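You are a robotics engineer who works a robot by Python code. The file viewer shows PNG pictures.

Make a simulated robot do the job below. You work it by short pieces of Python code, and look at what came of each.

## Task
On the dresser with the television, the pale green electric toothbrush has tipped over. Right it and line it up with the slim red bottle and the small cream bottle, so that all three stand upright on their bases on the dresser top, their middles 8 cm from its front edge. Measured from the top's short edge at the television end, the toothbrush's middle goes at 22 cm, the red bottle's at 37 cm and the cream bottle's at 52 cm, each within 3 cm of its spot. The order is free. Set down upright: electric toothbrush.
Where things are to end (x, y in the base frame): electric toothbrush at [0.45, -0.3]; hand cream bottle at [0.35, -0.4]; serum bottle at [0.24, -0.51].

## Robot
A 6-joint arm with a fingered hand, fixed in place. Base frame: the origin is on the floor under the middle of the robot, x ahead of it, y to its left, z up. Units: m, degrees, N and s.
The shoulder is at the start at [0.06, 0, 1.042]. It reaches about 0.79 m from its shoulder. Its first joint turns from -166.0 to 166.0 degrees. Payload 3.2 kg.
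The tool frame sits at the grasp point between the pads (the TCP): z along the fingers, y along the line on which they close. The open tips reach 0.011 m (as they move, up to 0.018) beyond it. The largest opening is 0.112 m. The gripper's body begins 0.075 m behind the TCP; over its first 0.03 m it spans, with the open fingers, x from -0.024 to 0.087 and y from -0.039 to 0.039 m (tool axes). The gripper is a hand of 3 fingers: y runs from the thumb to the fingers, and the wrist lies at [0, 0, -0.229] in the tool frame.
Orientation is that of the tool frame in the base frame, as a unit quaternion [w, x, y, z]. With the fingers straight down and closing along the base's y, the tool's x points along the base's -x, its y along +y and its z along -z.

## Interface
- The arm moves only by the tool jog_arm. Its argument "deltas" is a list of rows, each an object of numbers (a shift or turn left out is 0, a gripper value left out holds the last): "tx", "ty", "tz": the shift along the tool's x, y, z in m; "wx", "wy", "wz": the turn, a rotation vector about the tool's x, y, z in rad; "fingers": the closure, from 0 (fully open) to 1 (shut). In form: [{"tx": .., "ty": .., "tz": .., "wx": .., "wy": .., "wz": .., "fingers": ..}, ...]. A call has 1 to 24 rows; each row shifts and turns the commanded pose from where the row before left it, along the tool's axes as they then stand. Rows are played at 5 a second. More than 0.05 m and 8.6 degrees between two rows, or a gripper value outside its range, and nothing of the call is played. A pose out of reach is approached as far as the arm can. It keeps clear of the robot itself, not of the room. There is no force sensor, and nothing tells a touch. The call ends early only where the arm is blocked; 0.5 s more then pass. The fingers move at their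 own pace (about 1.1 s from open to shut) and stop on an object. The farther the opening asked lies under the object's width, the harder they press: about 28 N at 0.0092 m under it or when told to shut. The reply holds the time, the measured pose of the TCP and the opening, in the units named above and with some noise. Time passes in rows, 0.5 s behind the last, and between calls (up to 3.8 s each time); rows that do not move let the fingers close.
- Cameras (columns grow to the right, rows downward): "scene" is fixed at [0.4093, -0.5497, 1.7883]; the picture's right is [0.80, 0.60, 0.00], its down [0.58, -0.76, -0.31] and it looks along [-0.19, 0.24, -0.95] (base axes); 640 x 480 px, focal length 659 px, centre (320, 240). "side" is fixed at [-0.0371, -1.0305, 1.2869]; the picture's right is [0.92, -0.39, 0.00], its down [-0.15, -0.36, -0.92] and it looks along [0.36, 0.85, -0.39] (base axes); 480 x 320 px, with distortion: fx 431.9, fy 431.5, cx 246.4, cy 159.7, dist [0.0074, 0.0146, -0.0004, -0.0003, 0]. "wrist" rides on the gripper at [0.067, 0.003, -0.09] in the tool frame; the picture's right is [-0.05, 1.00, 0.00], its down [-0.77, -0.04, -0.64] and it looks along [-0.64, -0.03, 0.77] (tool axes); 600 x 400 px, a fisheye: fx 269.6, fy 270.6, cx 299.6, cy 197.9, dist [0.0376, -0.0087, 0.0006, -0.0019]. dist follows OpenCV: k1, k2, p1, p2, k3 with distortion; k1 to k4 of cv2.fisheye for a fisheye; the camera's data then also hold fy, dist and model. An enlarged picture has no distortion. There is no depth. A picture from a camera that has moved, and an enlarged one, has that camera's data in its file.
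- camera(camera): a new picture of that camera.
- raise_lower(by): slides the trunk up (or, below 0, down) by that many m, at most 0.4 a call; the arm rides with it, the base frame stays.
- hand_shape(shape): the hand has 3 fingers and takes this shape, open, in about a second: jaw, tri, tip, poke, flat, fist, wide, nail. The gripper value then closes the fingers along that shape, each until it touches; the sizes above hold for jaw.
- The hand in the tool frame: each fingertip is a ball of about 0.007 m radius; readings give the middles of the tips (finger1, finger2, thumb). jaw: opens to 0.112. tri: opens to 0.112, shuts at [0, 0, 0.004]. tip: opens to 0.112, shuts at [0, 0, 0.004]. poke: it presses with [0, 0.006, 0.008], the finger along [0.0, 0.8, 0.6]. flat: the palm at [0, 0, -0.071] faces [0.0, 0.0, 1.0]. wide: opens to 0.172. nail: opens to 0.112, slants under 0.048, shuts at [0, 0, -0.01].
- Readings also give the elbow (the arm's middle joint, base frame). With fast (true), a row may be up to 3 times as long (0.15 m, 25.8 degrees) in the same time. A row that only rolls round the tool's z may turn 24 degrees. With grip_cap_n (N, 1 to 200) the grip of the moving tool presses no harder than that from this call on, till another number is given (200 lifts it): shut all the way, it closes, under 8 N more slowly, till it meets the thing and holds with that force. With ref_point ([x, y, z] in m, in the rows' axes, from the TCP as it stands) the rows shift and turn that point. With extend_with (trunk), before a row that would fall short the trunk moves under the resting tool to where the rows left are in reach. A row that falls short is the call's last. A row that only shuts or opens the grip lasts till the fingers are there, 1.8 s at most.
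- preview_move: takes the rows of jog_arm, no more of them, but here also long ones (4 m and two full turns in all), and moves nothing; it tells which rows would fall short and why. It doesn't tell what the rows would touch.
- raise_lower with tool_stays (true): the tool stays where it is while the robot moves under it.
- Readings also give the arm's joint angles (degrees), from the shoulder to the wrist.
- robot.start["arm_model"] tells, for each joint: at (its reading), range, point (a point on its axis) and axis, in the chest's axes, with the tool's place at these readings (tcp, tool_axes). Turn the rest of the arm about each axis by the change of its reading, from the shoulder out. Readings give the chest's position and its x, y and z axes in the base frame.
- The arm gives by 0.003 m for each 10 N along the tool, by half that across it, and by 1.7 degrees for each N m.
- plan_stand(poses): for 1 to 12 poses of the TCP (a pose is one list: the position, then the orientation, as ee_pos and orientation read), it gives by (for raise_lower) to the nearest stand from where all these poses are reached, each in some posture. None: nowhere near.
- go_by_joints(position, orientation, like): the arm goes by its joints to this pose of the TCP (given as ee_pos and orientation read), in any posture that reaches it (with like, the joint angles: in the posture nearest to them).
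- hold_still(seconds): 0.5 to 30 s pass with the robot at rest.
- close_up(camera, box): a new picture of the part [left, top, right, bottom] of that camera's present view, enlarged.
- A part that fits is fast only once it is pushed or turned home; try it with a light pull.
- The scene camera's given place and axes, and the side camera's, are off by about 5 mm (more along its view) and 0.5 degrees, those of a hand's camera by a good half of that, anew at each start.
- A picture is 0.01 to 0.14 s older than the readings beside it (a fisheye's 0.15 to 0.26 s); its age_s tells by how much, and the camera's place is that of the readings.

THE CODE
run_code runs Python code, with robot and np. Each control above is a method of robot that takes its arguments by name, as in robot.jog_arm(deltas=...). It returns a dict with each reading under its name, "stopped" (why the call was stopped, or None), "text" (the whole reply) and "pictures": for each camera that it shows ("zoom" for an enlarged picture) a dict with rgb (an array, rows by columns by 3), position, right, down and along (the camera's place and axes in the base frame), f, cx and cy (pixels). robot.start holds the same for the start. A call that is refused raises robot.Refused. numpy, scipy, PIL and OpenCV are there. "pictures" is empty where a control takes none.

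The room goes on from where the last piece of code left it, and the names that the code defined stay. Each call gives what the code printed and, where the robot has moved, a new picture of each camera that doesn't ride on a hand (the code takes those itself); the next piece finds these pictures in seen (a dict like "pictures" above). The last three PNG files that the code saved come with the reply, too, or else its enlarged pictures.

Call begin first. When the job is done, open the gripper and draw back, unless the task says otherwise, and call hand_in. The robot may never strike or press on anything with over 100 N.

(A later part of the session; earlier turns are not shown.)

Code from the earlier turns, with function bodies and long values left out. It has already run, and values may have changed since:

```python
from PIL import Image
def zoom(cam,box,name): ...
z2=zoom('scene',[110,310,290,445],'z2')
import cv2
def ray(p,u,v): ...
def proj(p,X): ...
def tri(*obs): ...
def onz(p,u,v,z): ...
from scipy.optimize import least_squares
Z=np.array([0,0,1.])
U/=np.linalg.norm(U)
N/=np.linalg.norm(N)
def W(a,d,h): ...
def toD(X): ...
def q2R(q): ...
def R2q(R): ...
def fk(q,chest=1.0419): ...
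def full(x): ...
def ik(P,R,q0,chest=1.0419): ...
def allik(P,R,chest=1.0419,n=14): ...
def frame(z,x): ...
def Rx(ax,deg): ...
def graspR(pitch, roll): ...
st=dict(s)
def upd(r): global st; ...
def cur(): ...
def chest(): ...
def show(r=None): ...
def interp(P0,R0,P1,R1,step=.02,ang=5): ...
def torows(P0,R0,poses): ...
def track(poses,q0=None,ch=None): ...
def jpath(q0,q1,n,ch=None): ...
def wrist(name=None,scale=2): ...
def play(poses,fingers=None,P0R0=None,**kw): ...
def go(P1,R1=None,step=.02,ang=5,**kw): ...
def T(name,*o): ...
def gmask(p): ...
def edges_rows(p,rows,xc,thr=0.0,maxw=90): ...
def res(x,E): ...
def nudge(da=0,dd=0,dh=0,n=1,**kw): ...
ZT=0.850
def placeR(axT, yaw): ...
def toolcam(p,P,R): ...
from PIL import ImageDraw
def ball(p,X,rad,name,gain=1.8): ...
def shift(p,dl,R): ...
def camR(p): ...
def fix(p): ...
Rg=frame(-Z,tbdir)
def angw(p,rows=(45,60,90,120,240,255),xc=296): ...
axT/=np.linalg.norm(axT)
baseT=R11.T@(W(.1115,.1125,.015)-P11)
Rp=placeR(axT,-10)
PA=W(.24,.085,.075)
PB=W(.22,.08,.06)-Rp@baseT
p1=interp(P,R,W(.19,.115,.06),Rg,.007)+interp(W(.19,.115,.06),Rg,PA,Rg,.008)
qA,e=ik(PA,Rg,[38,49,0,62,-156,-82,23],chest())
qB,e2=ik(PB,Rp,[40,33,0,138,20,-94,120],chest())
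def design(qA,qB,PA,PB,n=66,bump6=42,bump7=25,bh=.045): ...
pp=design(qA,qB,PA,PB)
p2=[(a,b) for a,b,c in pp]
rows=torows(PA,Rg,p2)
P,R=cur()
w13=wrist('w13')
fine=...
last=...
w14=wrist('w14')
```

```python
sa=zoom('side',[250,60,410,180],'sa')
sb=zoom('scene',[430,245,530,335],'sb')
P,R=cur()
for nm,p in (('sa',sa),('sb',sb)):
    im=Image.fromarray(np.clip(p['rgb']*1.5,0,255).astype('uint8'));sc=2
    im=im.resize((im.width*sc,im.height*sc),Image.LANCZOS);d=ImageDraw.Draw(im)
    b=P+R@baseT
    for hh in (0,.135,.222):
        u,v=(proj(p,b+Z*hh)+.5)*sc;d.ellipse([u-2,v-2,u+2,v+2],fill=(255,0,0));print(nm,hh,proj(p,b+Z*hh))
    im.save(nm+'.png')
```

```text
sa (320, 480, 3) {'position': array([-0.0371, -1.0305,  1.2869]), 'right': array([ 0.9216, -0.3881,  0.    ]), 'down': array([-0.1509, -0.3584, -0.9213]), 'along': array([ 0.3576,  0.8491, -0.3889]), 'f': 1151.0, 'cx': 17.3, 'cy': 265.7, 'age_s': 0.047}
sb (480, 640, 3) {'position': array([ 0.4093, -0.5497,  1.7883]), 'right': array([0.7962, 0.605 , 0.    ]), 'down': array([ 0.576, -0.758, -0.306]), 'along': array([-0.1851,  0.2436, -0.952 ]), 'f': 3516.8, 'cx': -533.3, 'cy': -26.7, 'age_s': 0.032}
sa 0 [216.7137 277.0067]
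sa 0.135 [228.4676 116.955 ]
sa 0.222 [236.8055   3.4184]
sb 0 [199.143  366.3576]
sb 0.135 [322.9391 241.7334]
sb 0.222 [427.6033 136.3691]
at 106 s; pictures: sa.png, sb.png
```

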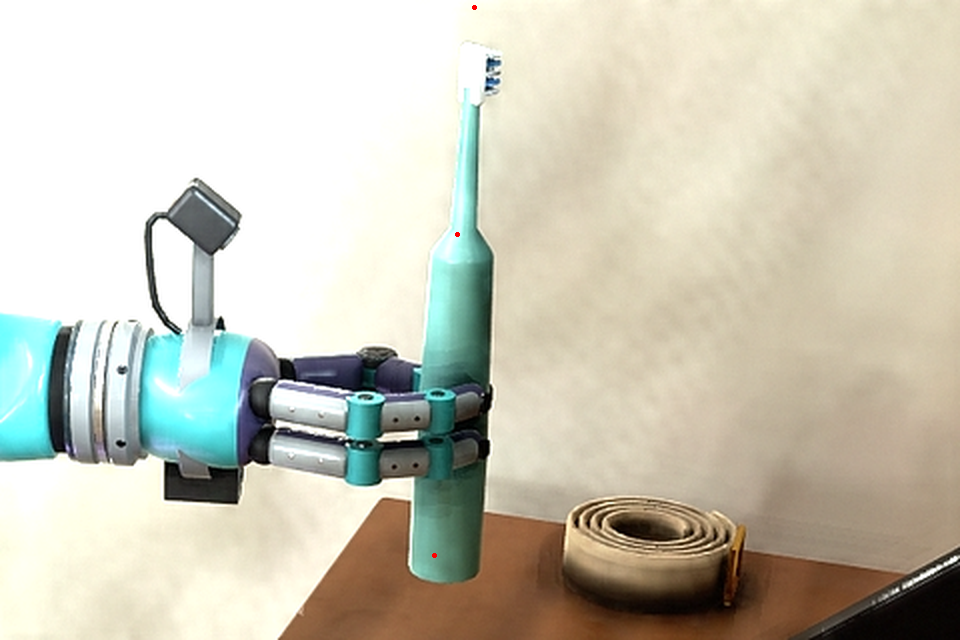

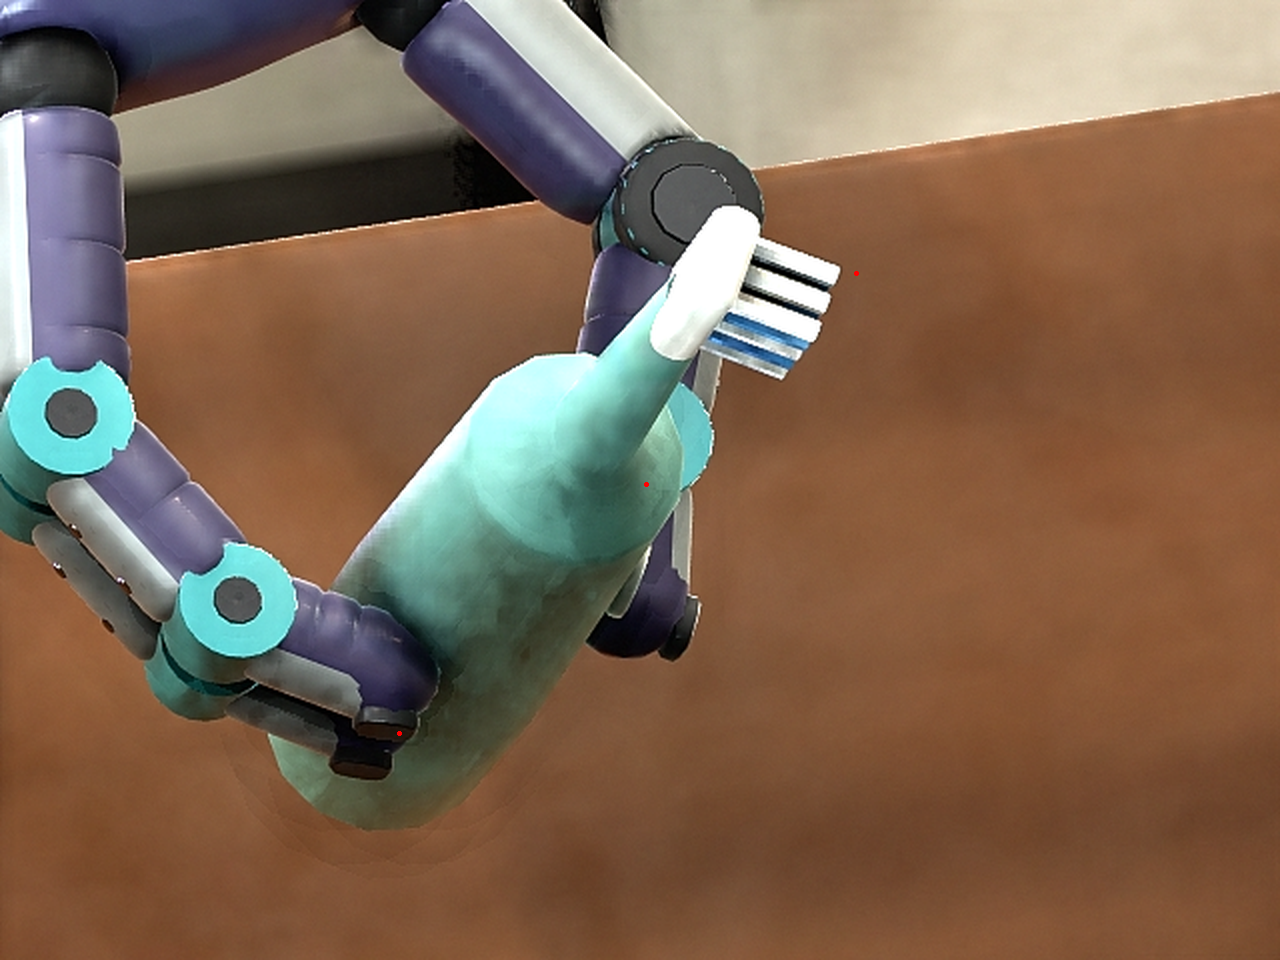

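```python
h=lambda u,v:(u/2-.25,v/2-.25)
b=T('base',(sa,*h(444,571)),(sb,*h(386,713)))
m=T('shoulder',(sa,*h(462,256)),(sb,*h(575,459)))
t=T('top',(sa,*h(471,44)),(sb,*h(727,232)))
for v in (t-b,m-b,t-m):
    v=v/np.linalg.norm(v);print('lean deg toward U,N',np.degrees([v@U,v@N]))
print(np.linalg.norm(t-b),np.linalg.norm(m-b))
```

```text
base [0.2184 0.0796 0.0549] [4.1495 4.1495]
shoulder [0.2241 0.0784 0.1901] [4.1907 4.1907]
top [0.2267 0.0757 0.2721] [4.8478 4.8478]
lean deg toward U,N [ 2.188  -1.0289]
lean deg toward U,N [ 2.4402 -0.5112]
lean deg toward U,N [ 1.7717 -1.8818]
0.21741576405378157 0.13532383721191474
at 106 s; pictures: none, as the robot has not moved
```

```python
wz14=zoom('wrist',[220,20,380,310],'wz14')
def edge_grad(p,v,u0,half=5,sign=0):
    a=cv2.GaussianBlur(p['rgb'].astype(float),(0,0),.8)[v]
    g=np.linalg.norm(a[2:]-a[:-2],axis=1);u0=int(round(u0))
    seg=g[u0-half-1:u0+half];k=int(np.argmax(seg));k0=min(max(k,1),len(seg)-2)
    y0,y1,y2=seg[k0-1:k0+2];dd=.5*(y0-y2)/(y0-2*y1+y2+1e-9)
    return u0-half+k0+np.clip(dd,-1,1)
def plane(p,pairs):
    ds=[]
    for (a,b_) in pairs:
        d=ray(p,*a)[1]+ray(p,*b_)[1];ds.append(d/np.linalg.norm(d))
    n=np.linalg.svd(np.array(ds))[2][2];return n,np.array(ds)@n
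prs=[]
for v,l,r_ in [(40,254.5,329),(60,255.5,330),(90,258,330),(120,261,330),(135,262,330),(245,272,327),(260,274,326.5),(275,276,325.5)]:
    prs.append(((edge_grad(w14,v,l,3),v),(edge_grad(w14,v,r_,3),v)))
print(np.round(prs,1).reshape(-1,4))
n1,e=plane(w14,prs);print(e*1000)
prs=[]
for v,l,r_ in [(140,215,246.5),(160,213,246),(175,212,245.5),(255,206.5,241.5),(275,205.5,240)]:
    prs.append(((edge_grad(sa,v,l,3),v),(edge_grad(sa,v,r_,3),v)))
print(np.round(prs,1).reshape(-1,4))
n2,e=plane(sa,prs);print(e*1000)
ax=np.cross(n1,n2);ax/=np.linalg.norm(ax)*np.sign(ax[2]);print('lean U,N',np.degrees([ax@U,ax@N]))
```

```text
wz14 (600, 600, 3) {'position': array([ 0.3722, -0.2515,  1.0457]), 'right': array([-0.5597, -0.8269, -0.0542]), 'down': array([-0.4893,  0.3826, -0.7837]), 'along': array([ 0.6688, -0.4121, -0.6188]), 'f': 487.0, 'cx': 298.9, 'cy': 380.9, 'age_s': 0.188}
[[253.2  40.  328.8  40. ]
 [254.4  60.  329.3  60. ]
 [256.3  90.  329.6  90. ]
 [258.3 120.  329.9 120. ]
 [259.7 135.  329.9 135. ]
 [271.2 245.  327.4 245. ]
 [273.8 260.  326.2 260. ]
 [276.1 275.  325.1 275. ]]
[ 0.0067  0.2458 -0.0516 -0.3437  0.081  -0.1449  0.268  -0.0421]
[[215.1 140.  245.9 140. ]
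 [213.6 160.  245.1 160. ]
 [211.4 175.  244.8 175. ]
 [204.8 255.  241.3 255. ]
 [203.9 275.  239.7 275. ]]
[-0.0045  0.1121 -0.1199 -0.0137  0.0261]
lean U,N [ 1.6241 -0.229 ]
at 106 s; pictures: wz14.png
```

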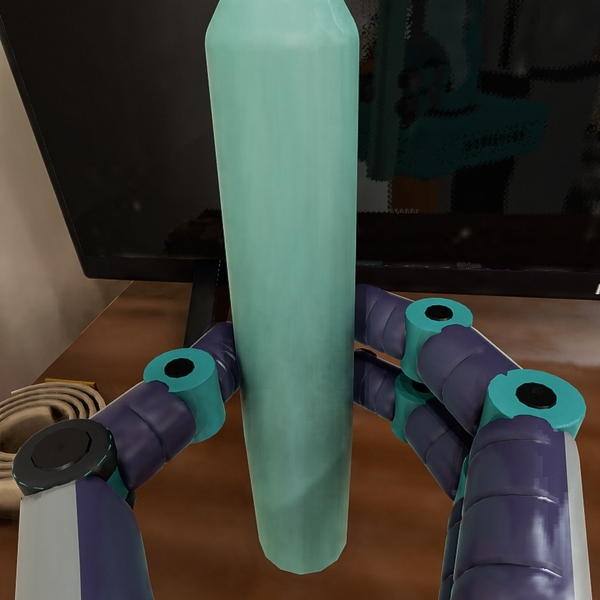

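```python
P,R=cur()
axw=Z+U*np.radians(1.8)+N*np.radians(-.5);axw/=np.linalg.norm(axw)
axT=R.T@axw;baseT=np.array([0,-.0005,-.003])-axT*.070
print(axT,baseT)
r=upd(robot.raise_lower(by=-0.10,tool_stays=True));show()
Rp=placeR(axT,-10)
TB=np.array([0.4497,-0.2988,ZT]);print(toD(TB))
r=go(TB+Z*.03-Rp@baseT,Rp,step=.006,ang=1)
upd(robot.hold_still(seconds=.5))
r=go(TB+Z*.010-Rp@baseT,Rp,step=.004,ang=1)
upd(robot.hold_still(seconds=.5));show()
P,R=cur();print('base',toD(P+R@baseT),'lean',np.degrees([(R@axT)@U,(R@axT)@N]))
sa2=zoom('side',[270,80,390,205],'sa2');w15=wrist('w15')
```

```text
[0.9997 0.0236 0.0049] [-0.07   -0.0022 -0.0033]
t 108.0 stopped None D [0.2201 0.0823 0.1308] z [-0.1735  0.9846  0.023 ] x [ 0.011  -0.0214  0.9997] w 0.0211 q [40.2, 20.7, 0.0, 137.7, 17.4, -82.6, 116.4] chest 0.9424
[0.2207 0.0812 0.    ]
err mm [-1.7132 -1.1082 -1.9264] deg 0.29
t 109.5 stopped None D [0.219  0.0831 0.0981] z [-0.1736  0.9848  0.0007] x [-0.0259 -0.0053  0.9997] w 0.0211 q [40.3, 26.7, 0.0, 137.7, 19.8, -88.8, 116.3] chest 0.9425
err mm [0.1576 1.2709 2.2736] deg 0.35
t 111.3 stopped None D [0.2209 0.0855 0.0823] z [-0.1771  0.9842  0.0007] x [-0.0259 -0.0053  0.9997] w 0.0211 q [40.7, 30.7, 0.0, 137.4, 21.3, -93.5, 117.9] chest 0.9425
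t 111.8 stopped None D [0.2209 0.0853 0.0826] z [-0.1767  0.9843 -0.0007] x [-0.0265 -0.0041  0.9996] w 0.0211 q [40.7, 30.7, 0.0, 137.4, 21.3, -93.4, 117.9] chest 0.9425
base [0.2212 0.082  0.0126] lean [-0.2387  0.2784]
sa2 (320, 480, 3) {'position': array([-0.0371, -1.0305,  1.2869]), 'right': array([ 0.9216, -0.3881,  0.    ]), 'down': array([-0.1509, -0.3584, -0.9213]), 'along': array([ 0.3576,  0.8491, -0.3889]), 'f': 1104.3, 'cx': 26.2, 'cy': 203.9, 'age_s': 0.022}
at 112 s; pictures: scene, side, sa2.png, w15.png
```

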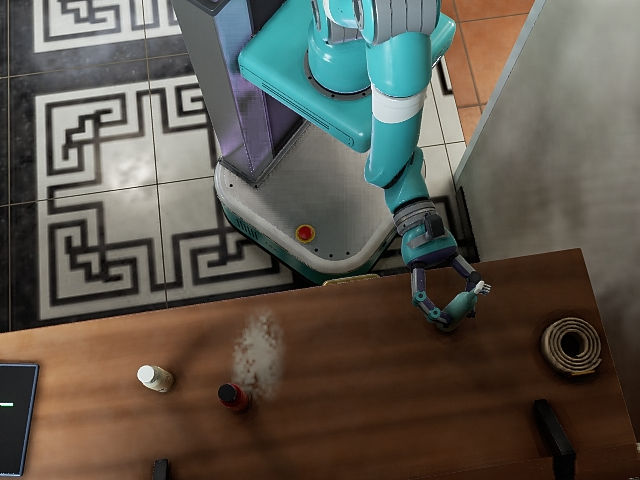

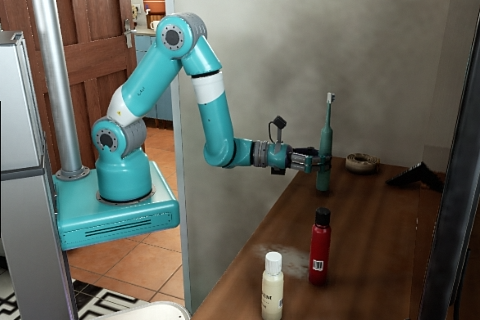

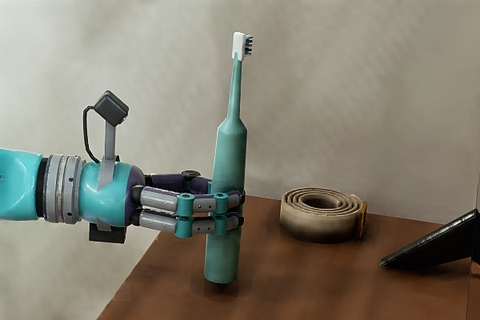

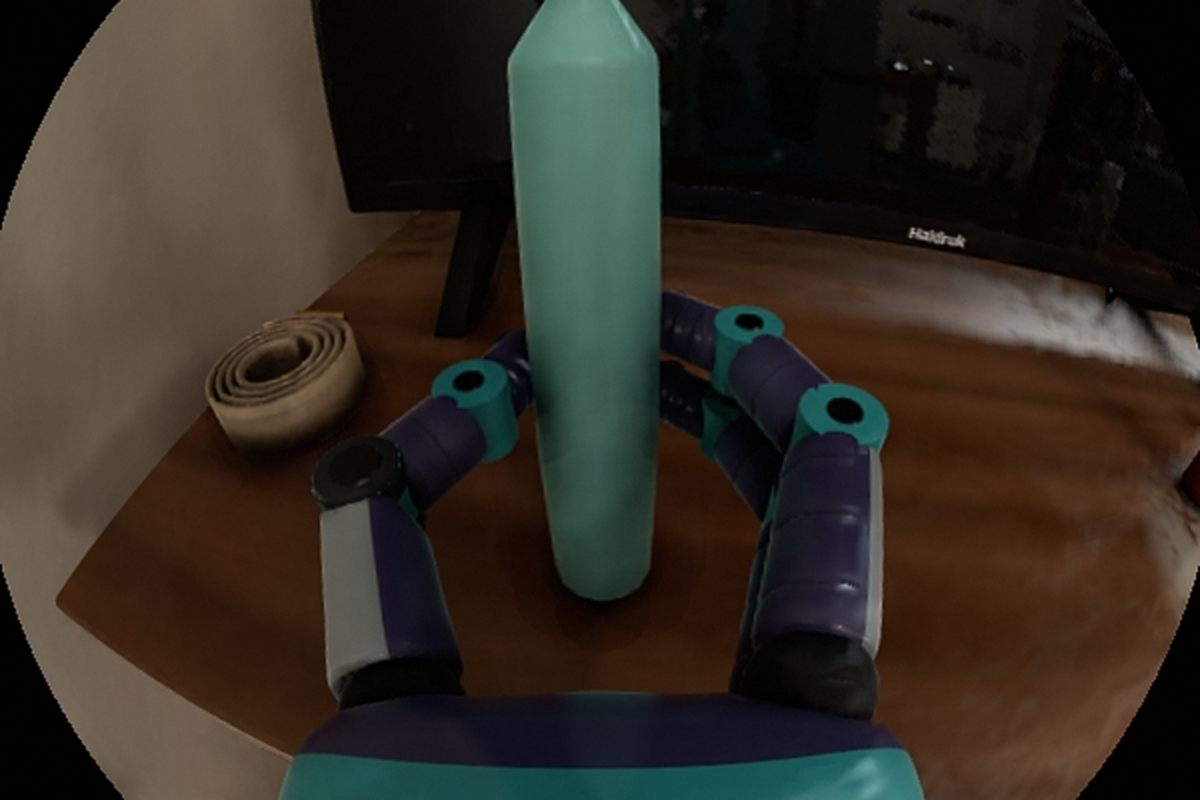

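```python
def settle(nmax=12,step=.0012,thr=.0013):
    upd(robot.hold_still(seconds=.5))
    hs=[toD(st['ee_pos'])[2]];z0=cur()[1][2,2];hc=hs[0]
    for i in range(nmax):
        P,R=cur();t=R.T@(-Z*step)
        robot.jog_arm(deltas=[dict(tx=float(t[0]),ty=float(t[1]),tz=float(t[2]))]);upd(robot.hold_still(seconds=.5));hc-=step
        P,R=cur();hm=toD(P)[2];hs.append(hm)
        print('cmd %.4f meas %.4f pitch %.2f'%(hc,hm,np.degrees(R[2,2]-z0)),st['gripper_width'],st['joint angles'])
        if hm-hc>thr: return True
    return False
nudge(dh=-.007,n=3)
print(settle(8))
P,R=cur();print('base',toD(P+R@baseT),'lean',np.degrees([(R@axT)@U,(R@axT)@N]))
sa3=zoom('side',[290,140,370,205],'sa3');w16=wrist('w16')
```

```text
t 113.0 stopped None D [0.2224 0.0871 0.0757] z [-0.1749  0.9846  0.0003] x [-0.0246 -0.0047  0.9997] w 0.0211 q [40.7, 32.0, 0.0, 137.3, 22.0, -95.0, 118.4] chest 0.9425
cmd 0.0746 meas 0.0739 pitch 0.00 0.0211 [40.7, 32.2, 0.0, 137.2, 22.1, -95.3, 118.5]
cmd 0.0734 meas 0.0741 pitch 0.08 0.0211 [40.6, 32.4, 0.0, 137.2, 22.3, -95.5, 118.6]
cmd 0.0722 meas 0.0706 pitch 0.03 0.0211 [40.6, 32.7, 0.0, 137.2, 22.4, -95.9, 118.7]
cmd 0.0710 meas 0.0698 pitch 0.03 0.0211 [40.6, 33.0, 0.0, 137.1, 22.6, -96.2, 118.8]
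cmd 0.0698 meas 0.0708 pitch 0.13 0.0211 [40.7, 33.3, 0.0, 137.1, 22.7, -96.5, 118.9]
cmd 0.0686 meas 0.0705 pitch 0.32 0.0211 [40.3, 33.5, 0.0, 137.1, 23.8, -97.1, 119.0]
True
base [0.223  0.0837 0.0005] lean [-0.0514 -0.0896]
sa3 (320, 480, 3) {'position': array([-0.0371, -1.0305,  1.2869]), 'right': array([ 0.9216, -0.3881,  0.    ]), 'down': array([-0.1509, -0.3584, -0.9213]), 'along': array([ 0.3576,  0.8491, -0.3889]), 'f': 2124.1, 'cx': -171.1, 'cy': 96.8, 'age_s': 0.019}
at 119 s; pictures: scene, side, sa3.png, w16.png
```

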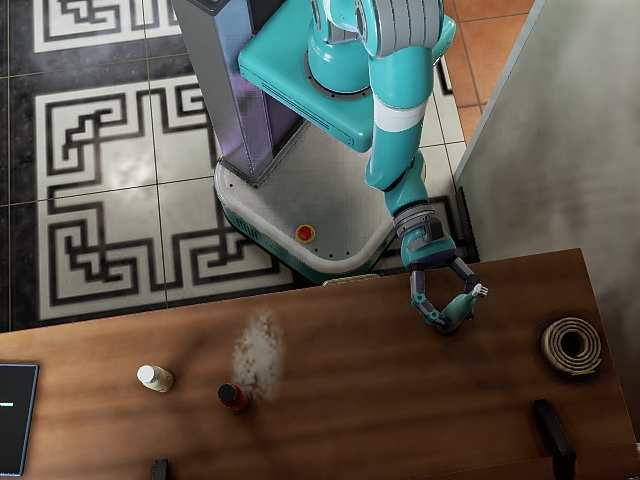

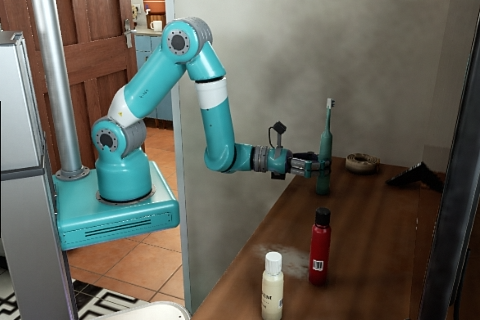

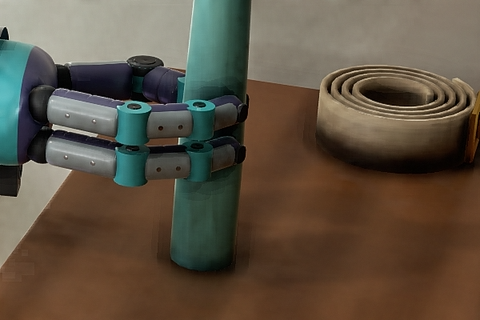

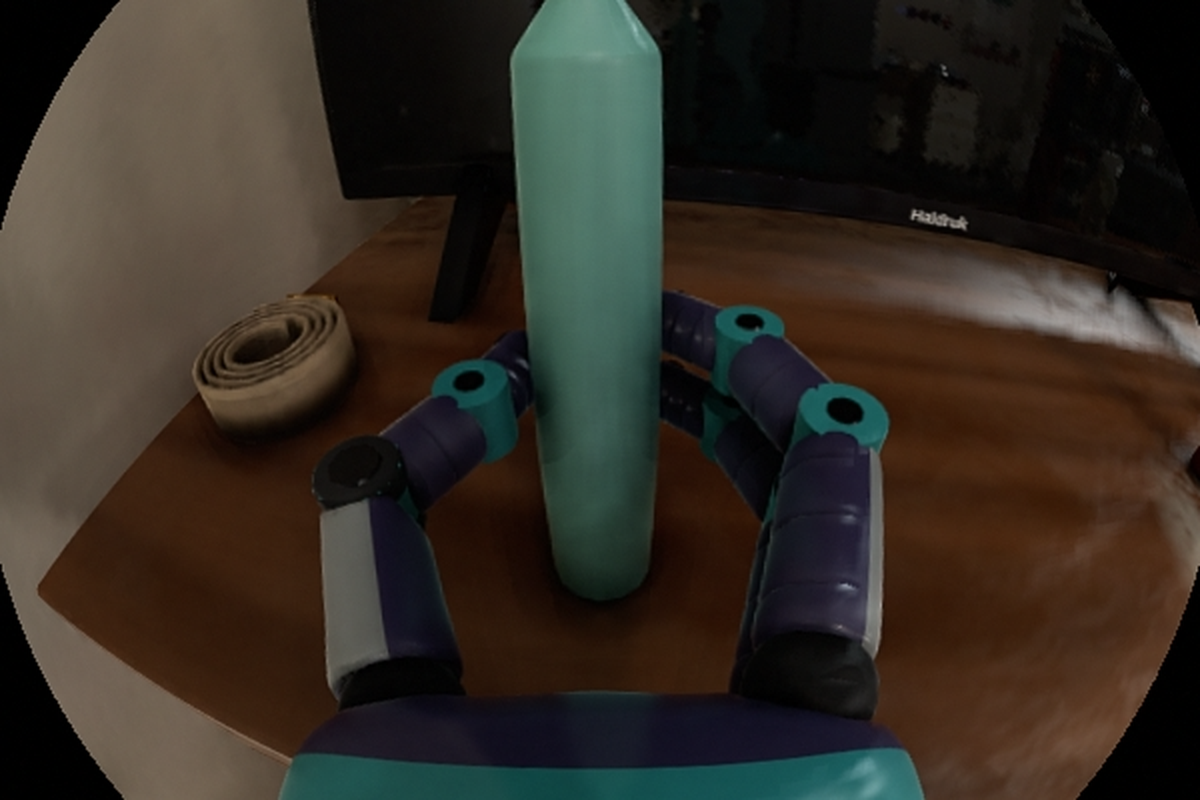

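```python
nudge(dh=.001)
r=upd(robot.jog_arm(deltas=[{'fingers':f} for f in (.86,.82,.78,.74,.70,.64,.55,.45)]));show()
upd(robot.hold_still(seconds=1.5));print(st['fingertips'])
sa4=zoom('side',[270,80,390,205],'sa4');w17=wrist('w17')
```

```text
t 119.8 stopped None D [0.2229 0.0867 0.0707] z [-0.1666  0.986   0.0053] x [-0.0252 -0.0096  0.9996] w 0.0211 q [40.3, 33.4, 0.0, 137.1, 23.7, -96.9, 118.9] chest 0.9424
t 123.0 stopped None D [0.2223 0.0859 0.0682] z [-0.1652  0.9863  0.0022] x [-0.0253 -0.0065  0.9997] w 0.0603 q [40.3, 33.5, 0.0, 137.1, 23.8, -97.0, 118.9] chest 0.9425
[[0.0097, 0.037, 0.004], [-0.0093, 0.0369, 0.0051], [-0.0006, -0.0381, 0.0039]]
sa4 (320, 480, 3) {'position': array([-0.0371, -1.0305,  1.2869]), 'right': array([ 0.9216, -0.3881,  0.    ]), 'down': array([-0.1509, -0.3584, -0.9213]), 'along': array([ 0.3576,  0.8491, -0.3889]), 'f': 1104.3, 'cx': 26.2, 'cy': 203.9, 'age_s': 0.03}
at 125 s; pictures: scene, side, sa4.png, w17.png
```

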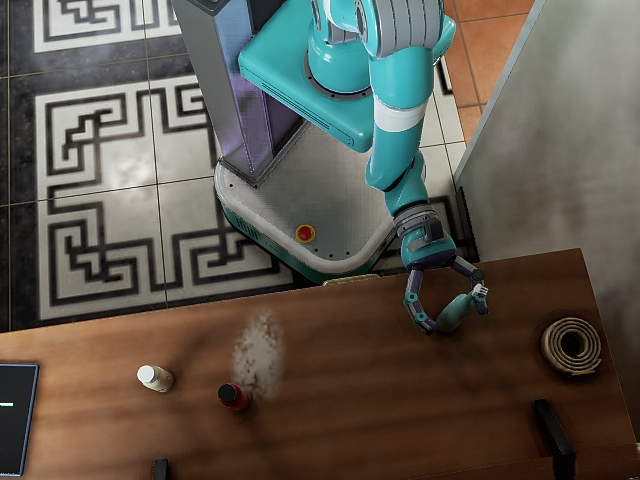

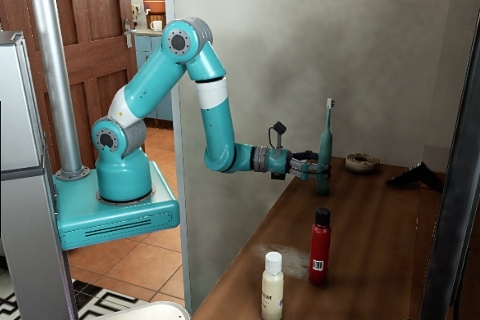

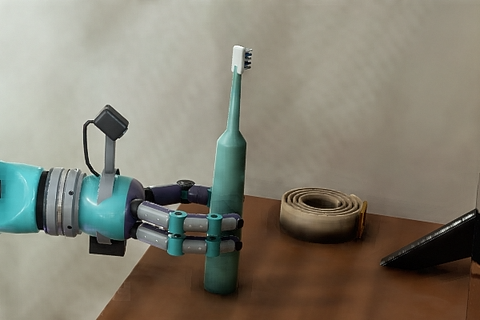

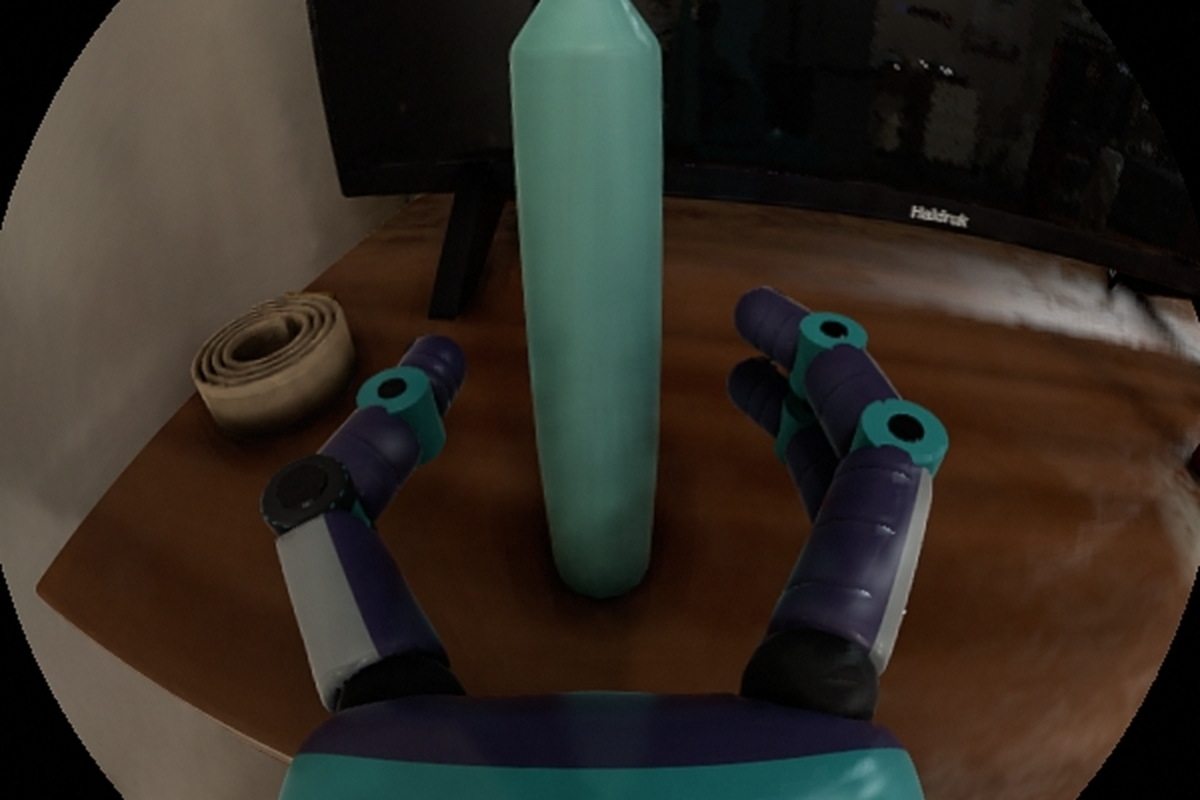

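```python
def sideR(yaw,pitch):
    hdir=N*np.cos(np.radians(yaw))+U*np.sin(np.radians(yaw))
    return frame(hdir*np.cos(np.radians(pitch))-Z*np.sin(np.radians(pitch)),Z)
P,R=cur()
for b in (.03,.04,.05,.06): print(b,ik(P-R[:,2]*b,R,st['joint angles'],chest()))
for nm,a,d,hh in [('redpick',.531,.146,.06),('redpre',.52,.06,.07),('redplace',.37,.08,.06),('redback',.37,.025,.065),('creampick',.632,.105,.052),('creamplace',.52,.08,.052),('creamback',.52,.02,.06)]:
    for yaw in (-15,0,15):
        q,e=ik(W(a,d,hh),sideR(yaw,5),[70,30,0,120,-30,-90,130],chest());print(nm,yaw,q.round(),round(e,4))
```

```text
0.03 (array([  40.9918,   31.8933,    0.    ,  144.0075,   26.3426, -104.0012,
        121.6022]), np.float64(1.9615263934512928e-07))
0.04 (array([  41.2668,   31.4321,    0.    ,  146.251 ,   27.24  , -106.4483,
        122.5802]), np.float64(2.0338904249349536e-07))
0.05 (array([  41.8421,   31.7502,    0.    ,  147.    ,   27.3045, -108.2936,
        123.375 ]), np.float64(0.006428424717869501))
0.06 (array([  42.7385,   32.6076,    0.    ,  147.    ,   26.8519, -110.2029,
        124.221 ]), np.float64(0.016023796848386573))
redpick -15 [ 87.  52.   0.  85. -47. -77. 151.] 0.0
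redpick 0 [ 82.  46.   0. 100. -27. -69. 133.] 0.0
redpick 15 [ 74.  42.   0. 108.  -0. -66. 117.] 0.0
redpre -15 [ 95.  41.   0. 106. -46. -87. 146.] 0.0
redpre 0 [ 90.  36.   0. 120. -27. -81. 132.] 0.0
redpre 15 [ 81.  32.   0. 128.  -1. -79. 120.] 0.0
redplace -15 [ 74.  34.   0. 128. -22. -86. 128.] 0.0
redplace 0 [ 64.  31.   0. 136.   5. -87. 120.] 0.0
redplace 15 [ 51.  31.   0. 137.  34. -87. 114.] 0.0
redback -15 [ 80.  29.   0. 139. -24. -93. 127.] 0.0
redback 0 [ 69.  27.   0. 147.   4. -95. 121.] 0.002
redback 15 [ 53.  27.   0. 147.  36. -94. 117.] 0.0115
creampick -15 [ 99.  62.   0.  65. -57. -84. 167.] 0.0
creampick 0 [ 95.  53.   0.  86. -42. -72. 146.] 0.0
creampick 15 [ 90.  47.   0.  99. -19. -66. 128.] 0.0
creamplace -15 [ 93.  45.   0. 103. -45. -85. 145.] 0.0
creamplace 0 [ 87.  40.   0. 116. -24. -80. 130.] 0.0
creamplace 15 [ 79.  37.   0. 124.   1. -79. 119.] 0.0
creamback -15 [100.  40.   0. 113. -47. -92. 143.] 0.0
creamback 0 [ 95.  35.   0. 126. -28. -87. 131.] 0.0
creamback 15 [ 86.  32.   0. 135.  -2. -87. 122.] 0.0
at 125 s; pictures: none, as the robot has not moved
```

```python
r=upd(robot.jog_arm(deltas=[{'fingers':.3}]))
P,R=cur();cTB=W(.2225,.083,0)
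P1=P-R[:,2]*.03+Z*.004
path=interp(P,R,P1,R,.006)
sg=np.sign(np.cross(N,-U)@Z)
for k in range(1,9):
    Q=Rx(Z,sg*k*3);path.append((cTB+Q@(P1-cTB),Q@R))
P2,R2=path[-1];P3=P2-R2[:,2]*.055+Z*.01
path+=interp(P2,R2,P3,R2,.01)
Pv=W(.47,.0,.10);Rv=sideR(5,10)
path2=interp(P3,R2,W(.40,.01,.09),sideR(-22,5),.012,3)+interp(W(.40,.01,.09),sideR(-22,5),Pv,Rv,.012,3)
tr=track(path+path2)
for (Pq,Rq),(q,e) in list(zip(path+path2,tr))[::2]:
    th=Pq+Rq@[0,-.046,.004];fi=Pq+Rq@[0,.046,.004]
    print(q.round(),round(e,4),toD(Pq),'gap',(np.linalg.norm((th-cTB)[:2])-.022).round(3),(np.linalg.norm((fi-cTB)[:2])-.022).round(3))
```

```text
[ 40.  33.   0. 138.  24. -98. 119.] 0.0 [0.2231 0.081  0.0689] gap 0.024 0.024
[  41.   32.    0.  141.   25. -100.  120.] 0.0 [0.2248 0.0711 0.0702] gap 0.024 0.025
[  41.   31.    0.  143.   25. -102.  121.] 0.0 [0.2264 0.0612 0.0715] gap 0.027 0.028
[  44.   31.    0.  144.   19. -102.  122.] 0.0 [0.2286 0.0566 0.0721] gap 0.029 0.03
[  50.   32.    0.  142.    7. -101.  123.] 0.0 [0.2314 0.0574 0.0721] gap 0.029 0.03
[  55.   32.    0.  139.   -5. -100.  124.] 0.0 [0.234  0.0584 0.0721] gap 0.029 0.03
[ 60.  34.   0. 134. -16. -98. 127.] 0.0 [0.2365 0.0598 0.0721] gap 0.029 0.03
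[ 63.  34.   0. 133. -23. -99. 129.] 0.0 [0.2428 0.0529 0.0738] gap 0.034 0.034
[  66.   32.    0.  136.  -25. -100.  129.] 0.0 [0.2529 0.0376 0.0771] gap 0.046 0.047
[  69.   31.    0.  138.  -27. -102.  129.] 0.0 [0.263  0.0223 0.0804] gap 0.061 0.061
[  73.   29.    0.  139.  -30. -102.  130.] 0.0 [0.2791 0.0143 0.0827] gap 0.069 0.08
[  76.   29.    0.  138.  -33. -100.  131.] 0.0 [0.301  0.0135 0.084 ] gap 0.075 0.102
[ 79.  28.   0. 137. -35. -98. 132.] 0.0 [0.323  0.0127 0.0853] gap 0.084 0.124
[ 83.  28.   0. 136. -38. -96. 134.] 0.0 [0.345  0.012  0.0867] gap 0.097 0.146
[ 85.  27.   0. 134. -40. -95. 135.] 0.0 [0.367  0.0112 0.088 ] gap 0.112 0.169
[ 88.  27.   0. 133. -42. -93. 137.] 0.0 [0.389  0.0104 0.0893] gap 0.128 0.191
[ 90.  26.   0. 133. -41. -91. 137.] 0.0 [0.407 0.009 0.091] gap 0.142 0.211
[ 90.  24.   0. 135. -38. -87. 135.] 0.0 [0.421 0.007 0.093] gap 0.152 0.228
[ 90.  21.   0. 137. -34. -84. 133.] 0.0 [0.435 0.005 0.095] gap 0.163 0.244
[ 89.  19.   0. 139. -30. -80. 130.] 0.0 [0.449 0.003 0.097] gap 0.175 0.26
[ 88.  17.   0. 140. -26. -76. 128.] 0.0 [0.463 0.001 0.099] gap 0.187 0.276
at 126 s; pictures: scene, side
```

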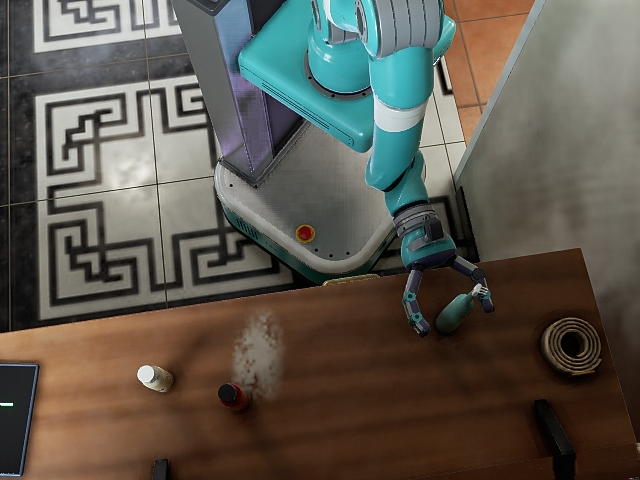

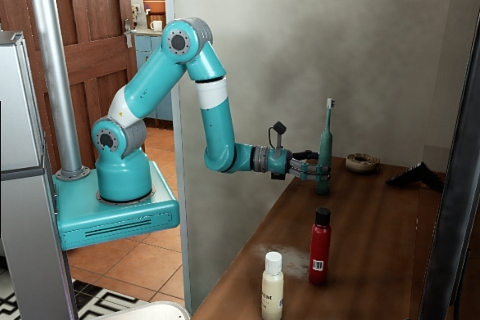

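```python
r=play(path)
if not r['stopped']:
    r=play(path2,P0R0=path[-1])
upd(robot.hold_still(seconds=.5));show()
b1=wrist('b1');bz1=zoom('wrist',[220,0,520,230],'bz1')
```

```text
err mm [-1.135  -1.1747  0.6866] deg 0.42
t 129.9 stopped None D [0.2669 0.0135 0.0827] z [-0.5569  0.8306  0.0049] x [-0.0158 -0.0164  0.9997] w 0.0751 q [71.0, 29.7, 0.0, 139.5, -29.1, -102.6, 130.1] chest 0.9425
err mm [0.9236 1.3475 0.6   ] deg 0.69
t 134.7 stopped None D [0.4709 0.0013 0.1006] z [ 0.0751  0.9828 -0.1689] x [0.0171 0.1681 0.9856] w 0.0751 q [87.9, 17.1, 0.0, 139.7, -23.9, -74.0, 127.2] chest 0.9425
t 135.2 stopped None D [0.4707 0.0014 0.1006] z [ 0.0751  0.9828 -0.1689] x [0.0171 0.1681 0.9856] w 0.0751 q [87.9, 17.1, 0.0, 139.7, -23.8, -74.0, 127.2] chest 0.9425
bz1 (600, 600, 3) {'position': array([ 0.1634, -0.3672,  1.031 ]), 'right': array([-0.7551, -0.6536, -0.0511]), 'down': array([-0.4711,  0.5951, -0.6512]), 'along': array([ 0.456 , -0.4676, -0.7573]), 'f': 350.1, 'cx': 127.9, 'cy': 484.6, 'age_s': 0.174}
at 135 s; pictures: scene, side, b1.png, bz1.png
```

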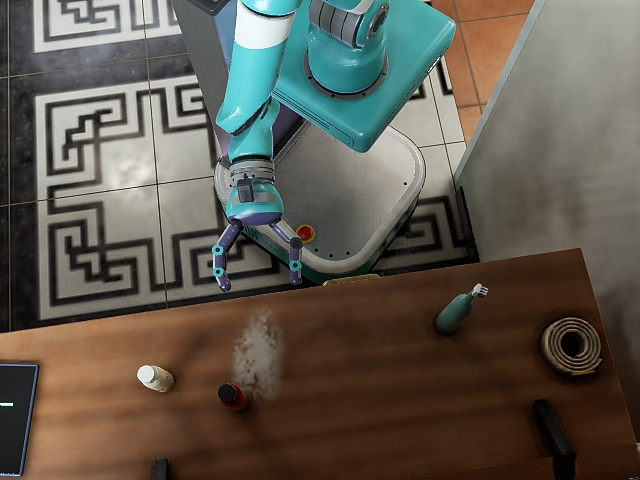

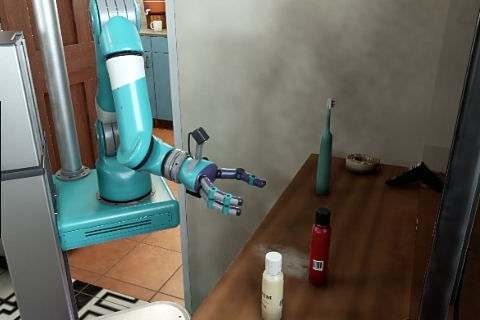

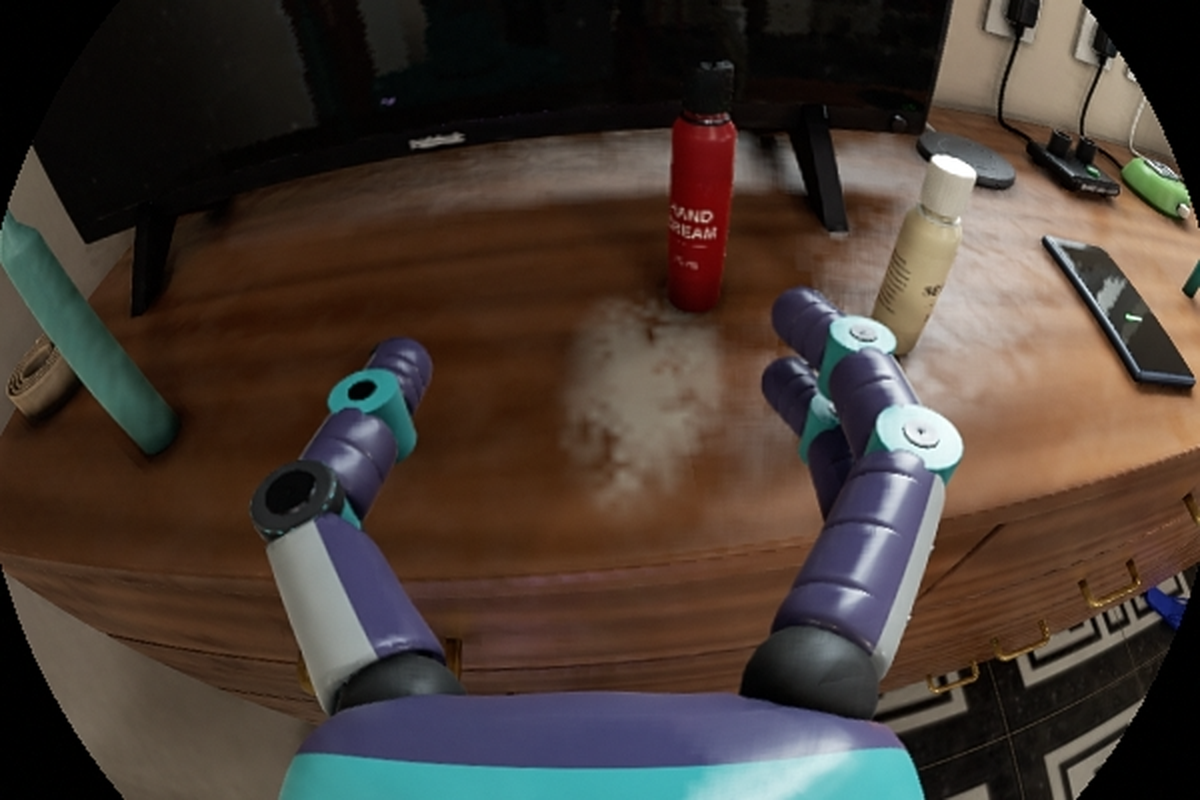

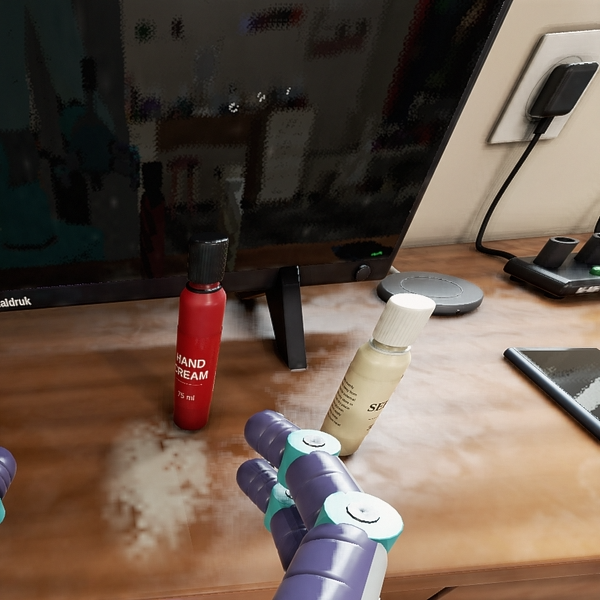

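```python
red=T('redcap',(z2,414,292),(fix(bz1),209,240))
crm=T('creamcap',(z2,127,226),(fix(bz1),412,302))
print('red base',toD(onz(fix(bz1),191,419,ZT)))
for hh in (.09,):
    print('red dia',np.linalg.norm(onz(fix(bz1),180,300,ZT+hh)-onz(fix(bz1),225,300,ZT+hh)))
Rr=sideR(8,5)
Pred=np.r_[red[:2],ZT+.06]
r=go(Pred-Rr[:,2]*.06,Rr,step=.012,ang=2)
upd(robot.hold_still(seconds=.5));show()
b2=wrist('b2');bz2=zoom('wrist',[200,0,400,240],'bz2')
```

```text
redcap [0.5304 0.1424 0.1239] [0.1496 0.1496]
creamcap [0.6319 0.1016 0.0987] [0.8246 0.8246]
red base [0.5312 0.1423 0.    ]
red dia 0.028064193757815544
err mm [-0.5793 -1.8116 -0.7293] deg 0.33
t 137.3 stopped None D [0.5215 0.0814 0.0645] z [ 0.1435  0.9857 -0.0878] x [0.015  0.0866 0.9961] w 0.0751 q [82.9, 36.3, 0.0, 120.3, -12.2, -76.7, 124.6] chest 0.9425
t 137.8 stopped None D [0.5218 0.081  0.0644] z [ 0.1454  0.9856 -0.086 ] x [0.0142 0.0848 0.9963] w 0.0751 q [82.9, 36.3, 0.0, 120.4, -12.1, -76.8, 124.5] chest 0.9425
bz2 (600, 600, 3) {'position': array([ 0.1854, -0.4514,  0.988 ]), 'right': array([-0.7963, -0.6031, -0.0487]), 'down': array([-0.3957,  0.5801, -0.7119]), 'along': array([ 0.4575, -0.5476, -0.7005]), 'f': 551.1, 'cx': 298.6, 'cy': 509.6, 'age_s': 0.202}
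at 138 s; pictures: scene, side, b2.png, bz2.png
```

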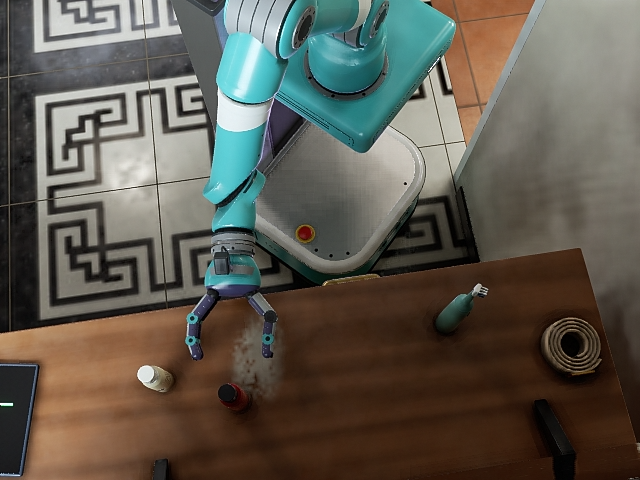

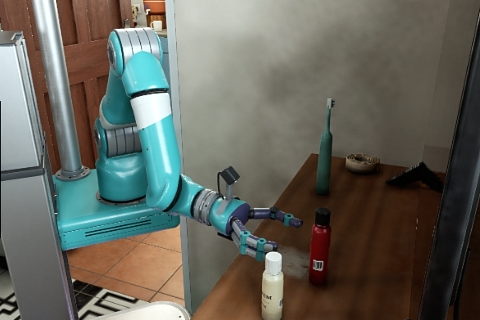

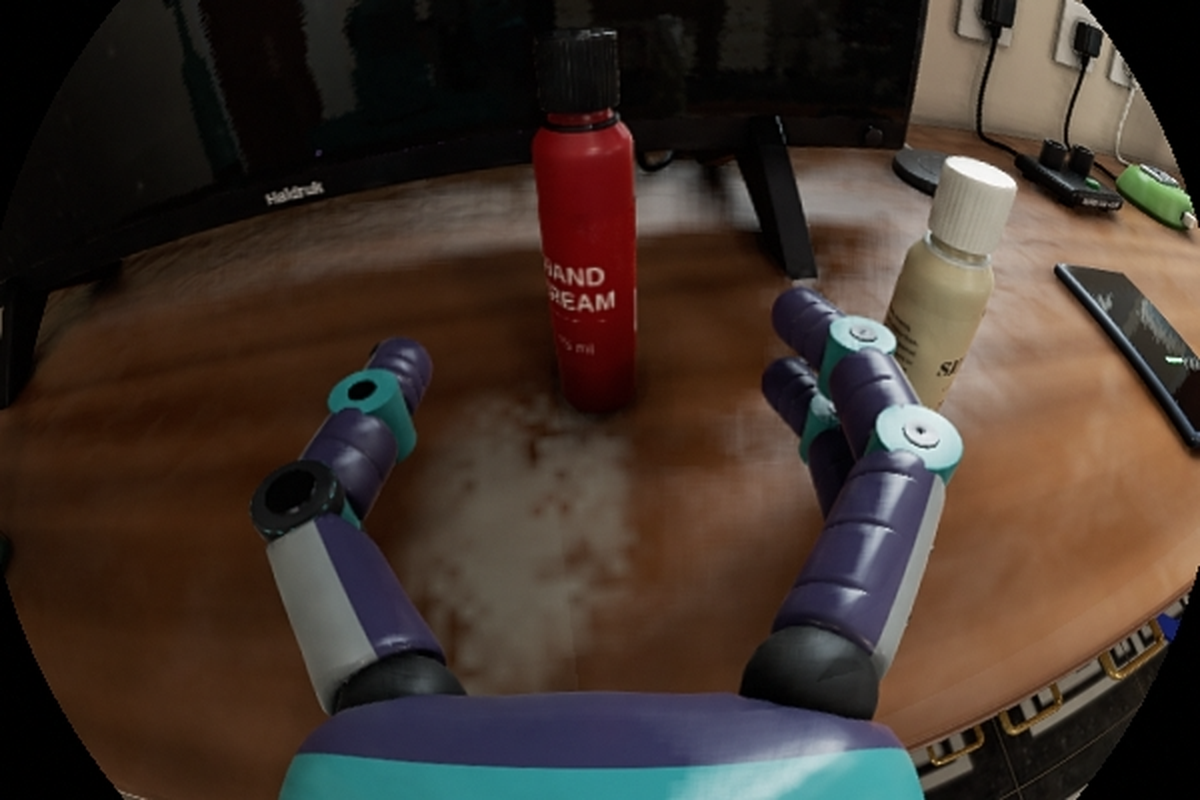

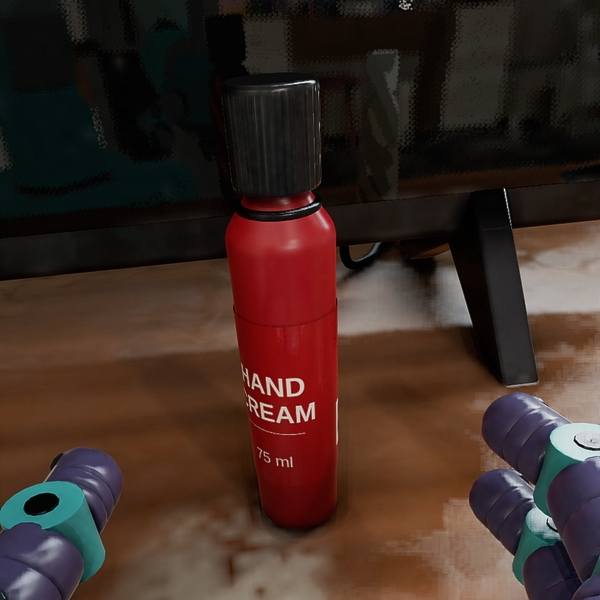

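```python
red=T('redcap',(z2,414,292),(fix(bz2),270.5,81),(fix(bz1),209,240))
P,R=cur()
bb=onz(fix(bz2),298,506,ZT);print('base',toD(bb))
Pred=np.r_[red[:2],ZT+.058];print('in tool',R.T@(Pred-P))
r=upd(robot.jog_arm(deltas=[{'fingers':.4}]))
r=go(Pred+Rr[:,2]*.004,Rr,step=.007,ang=2)
upd(robot.hold_still(seconds=.5));show()
P,R=cur();print('in tool',R.T@(Pred-P))
b3=wrist('b3');sb3=zoom('scene',[180,310,300,430],'sb3')
```

```text
redcap [0.5303 0.1424 0.1239] [0.0591 0.1936 0.2457]
base [0.5293 0.1386 0.    ]
in tool [-0.001  -0.0005  0.0623]
err mm [-0.1122  1.6874 -0.6514] deg 0.46
t 141.3 stopped None D [0.5308 0.1481 0.057 ] z [ 0.1439  0.9858 -0.0866] x [0.0061 0.0866 0.9962] w 0.065 q [78.1, 43.9, 0.0, 104.4, -12.7, -66.7, 123.6] chest 0.9425
t 141.8 stopped None D [0.5306 0.1479 0.0569] z [ 0.1433  0.9858 -0.0878] x [0.0056 0.0879 0.9961] w 0.065 q [78.1, 43.9, 0.0, 104.4, -12.7, -66.7, 123.5] chest 0.9425
in tool [ 0.0006  0.0005 -0.0056]
sb3 (480, 640, 3) {'position': array([ 0.4093, -0.5497,  1.7883]), 'right': array([0.7962, 0.605 , 0.    ]), 'down': array([ 0.576, -0.758, -0.306]), 'along': array([-0.1851,  0.2436, -0.952 ]), 'f': 2637.6, 'cx': 640.0, 'cy': -280.0, 'age_s': 0.039}
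at 142 s; pictures: scene, side, b3.png, sb3.png
```

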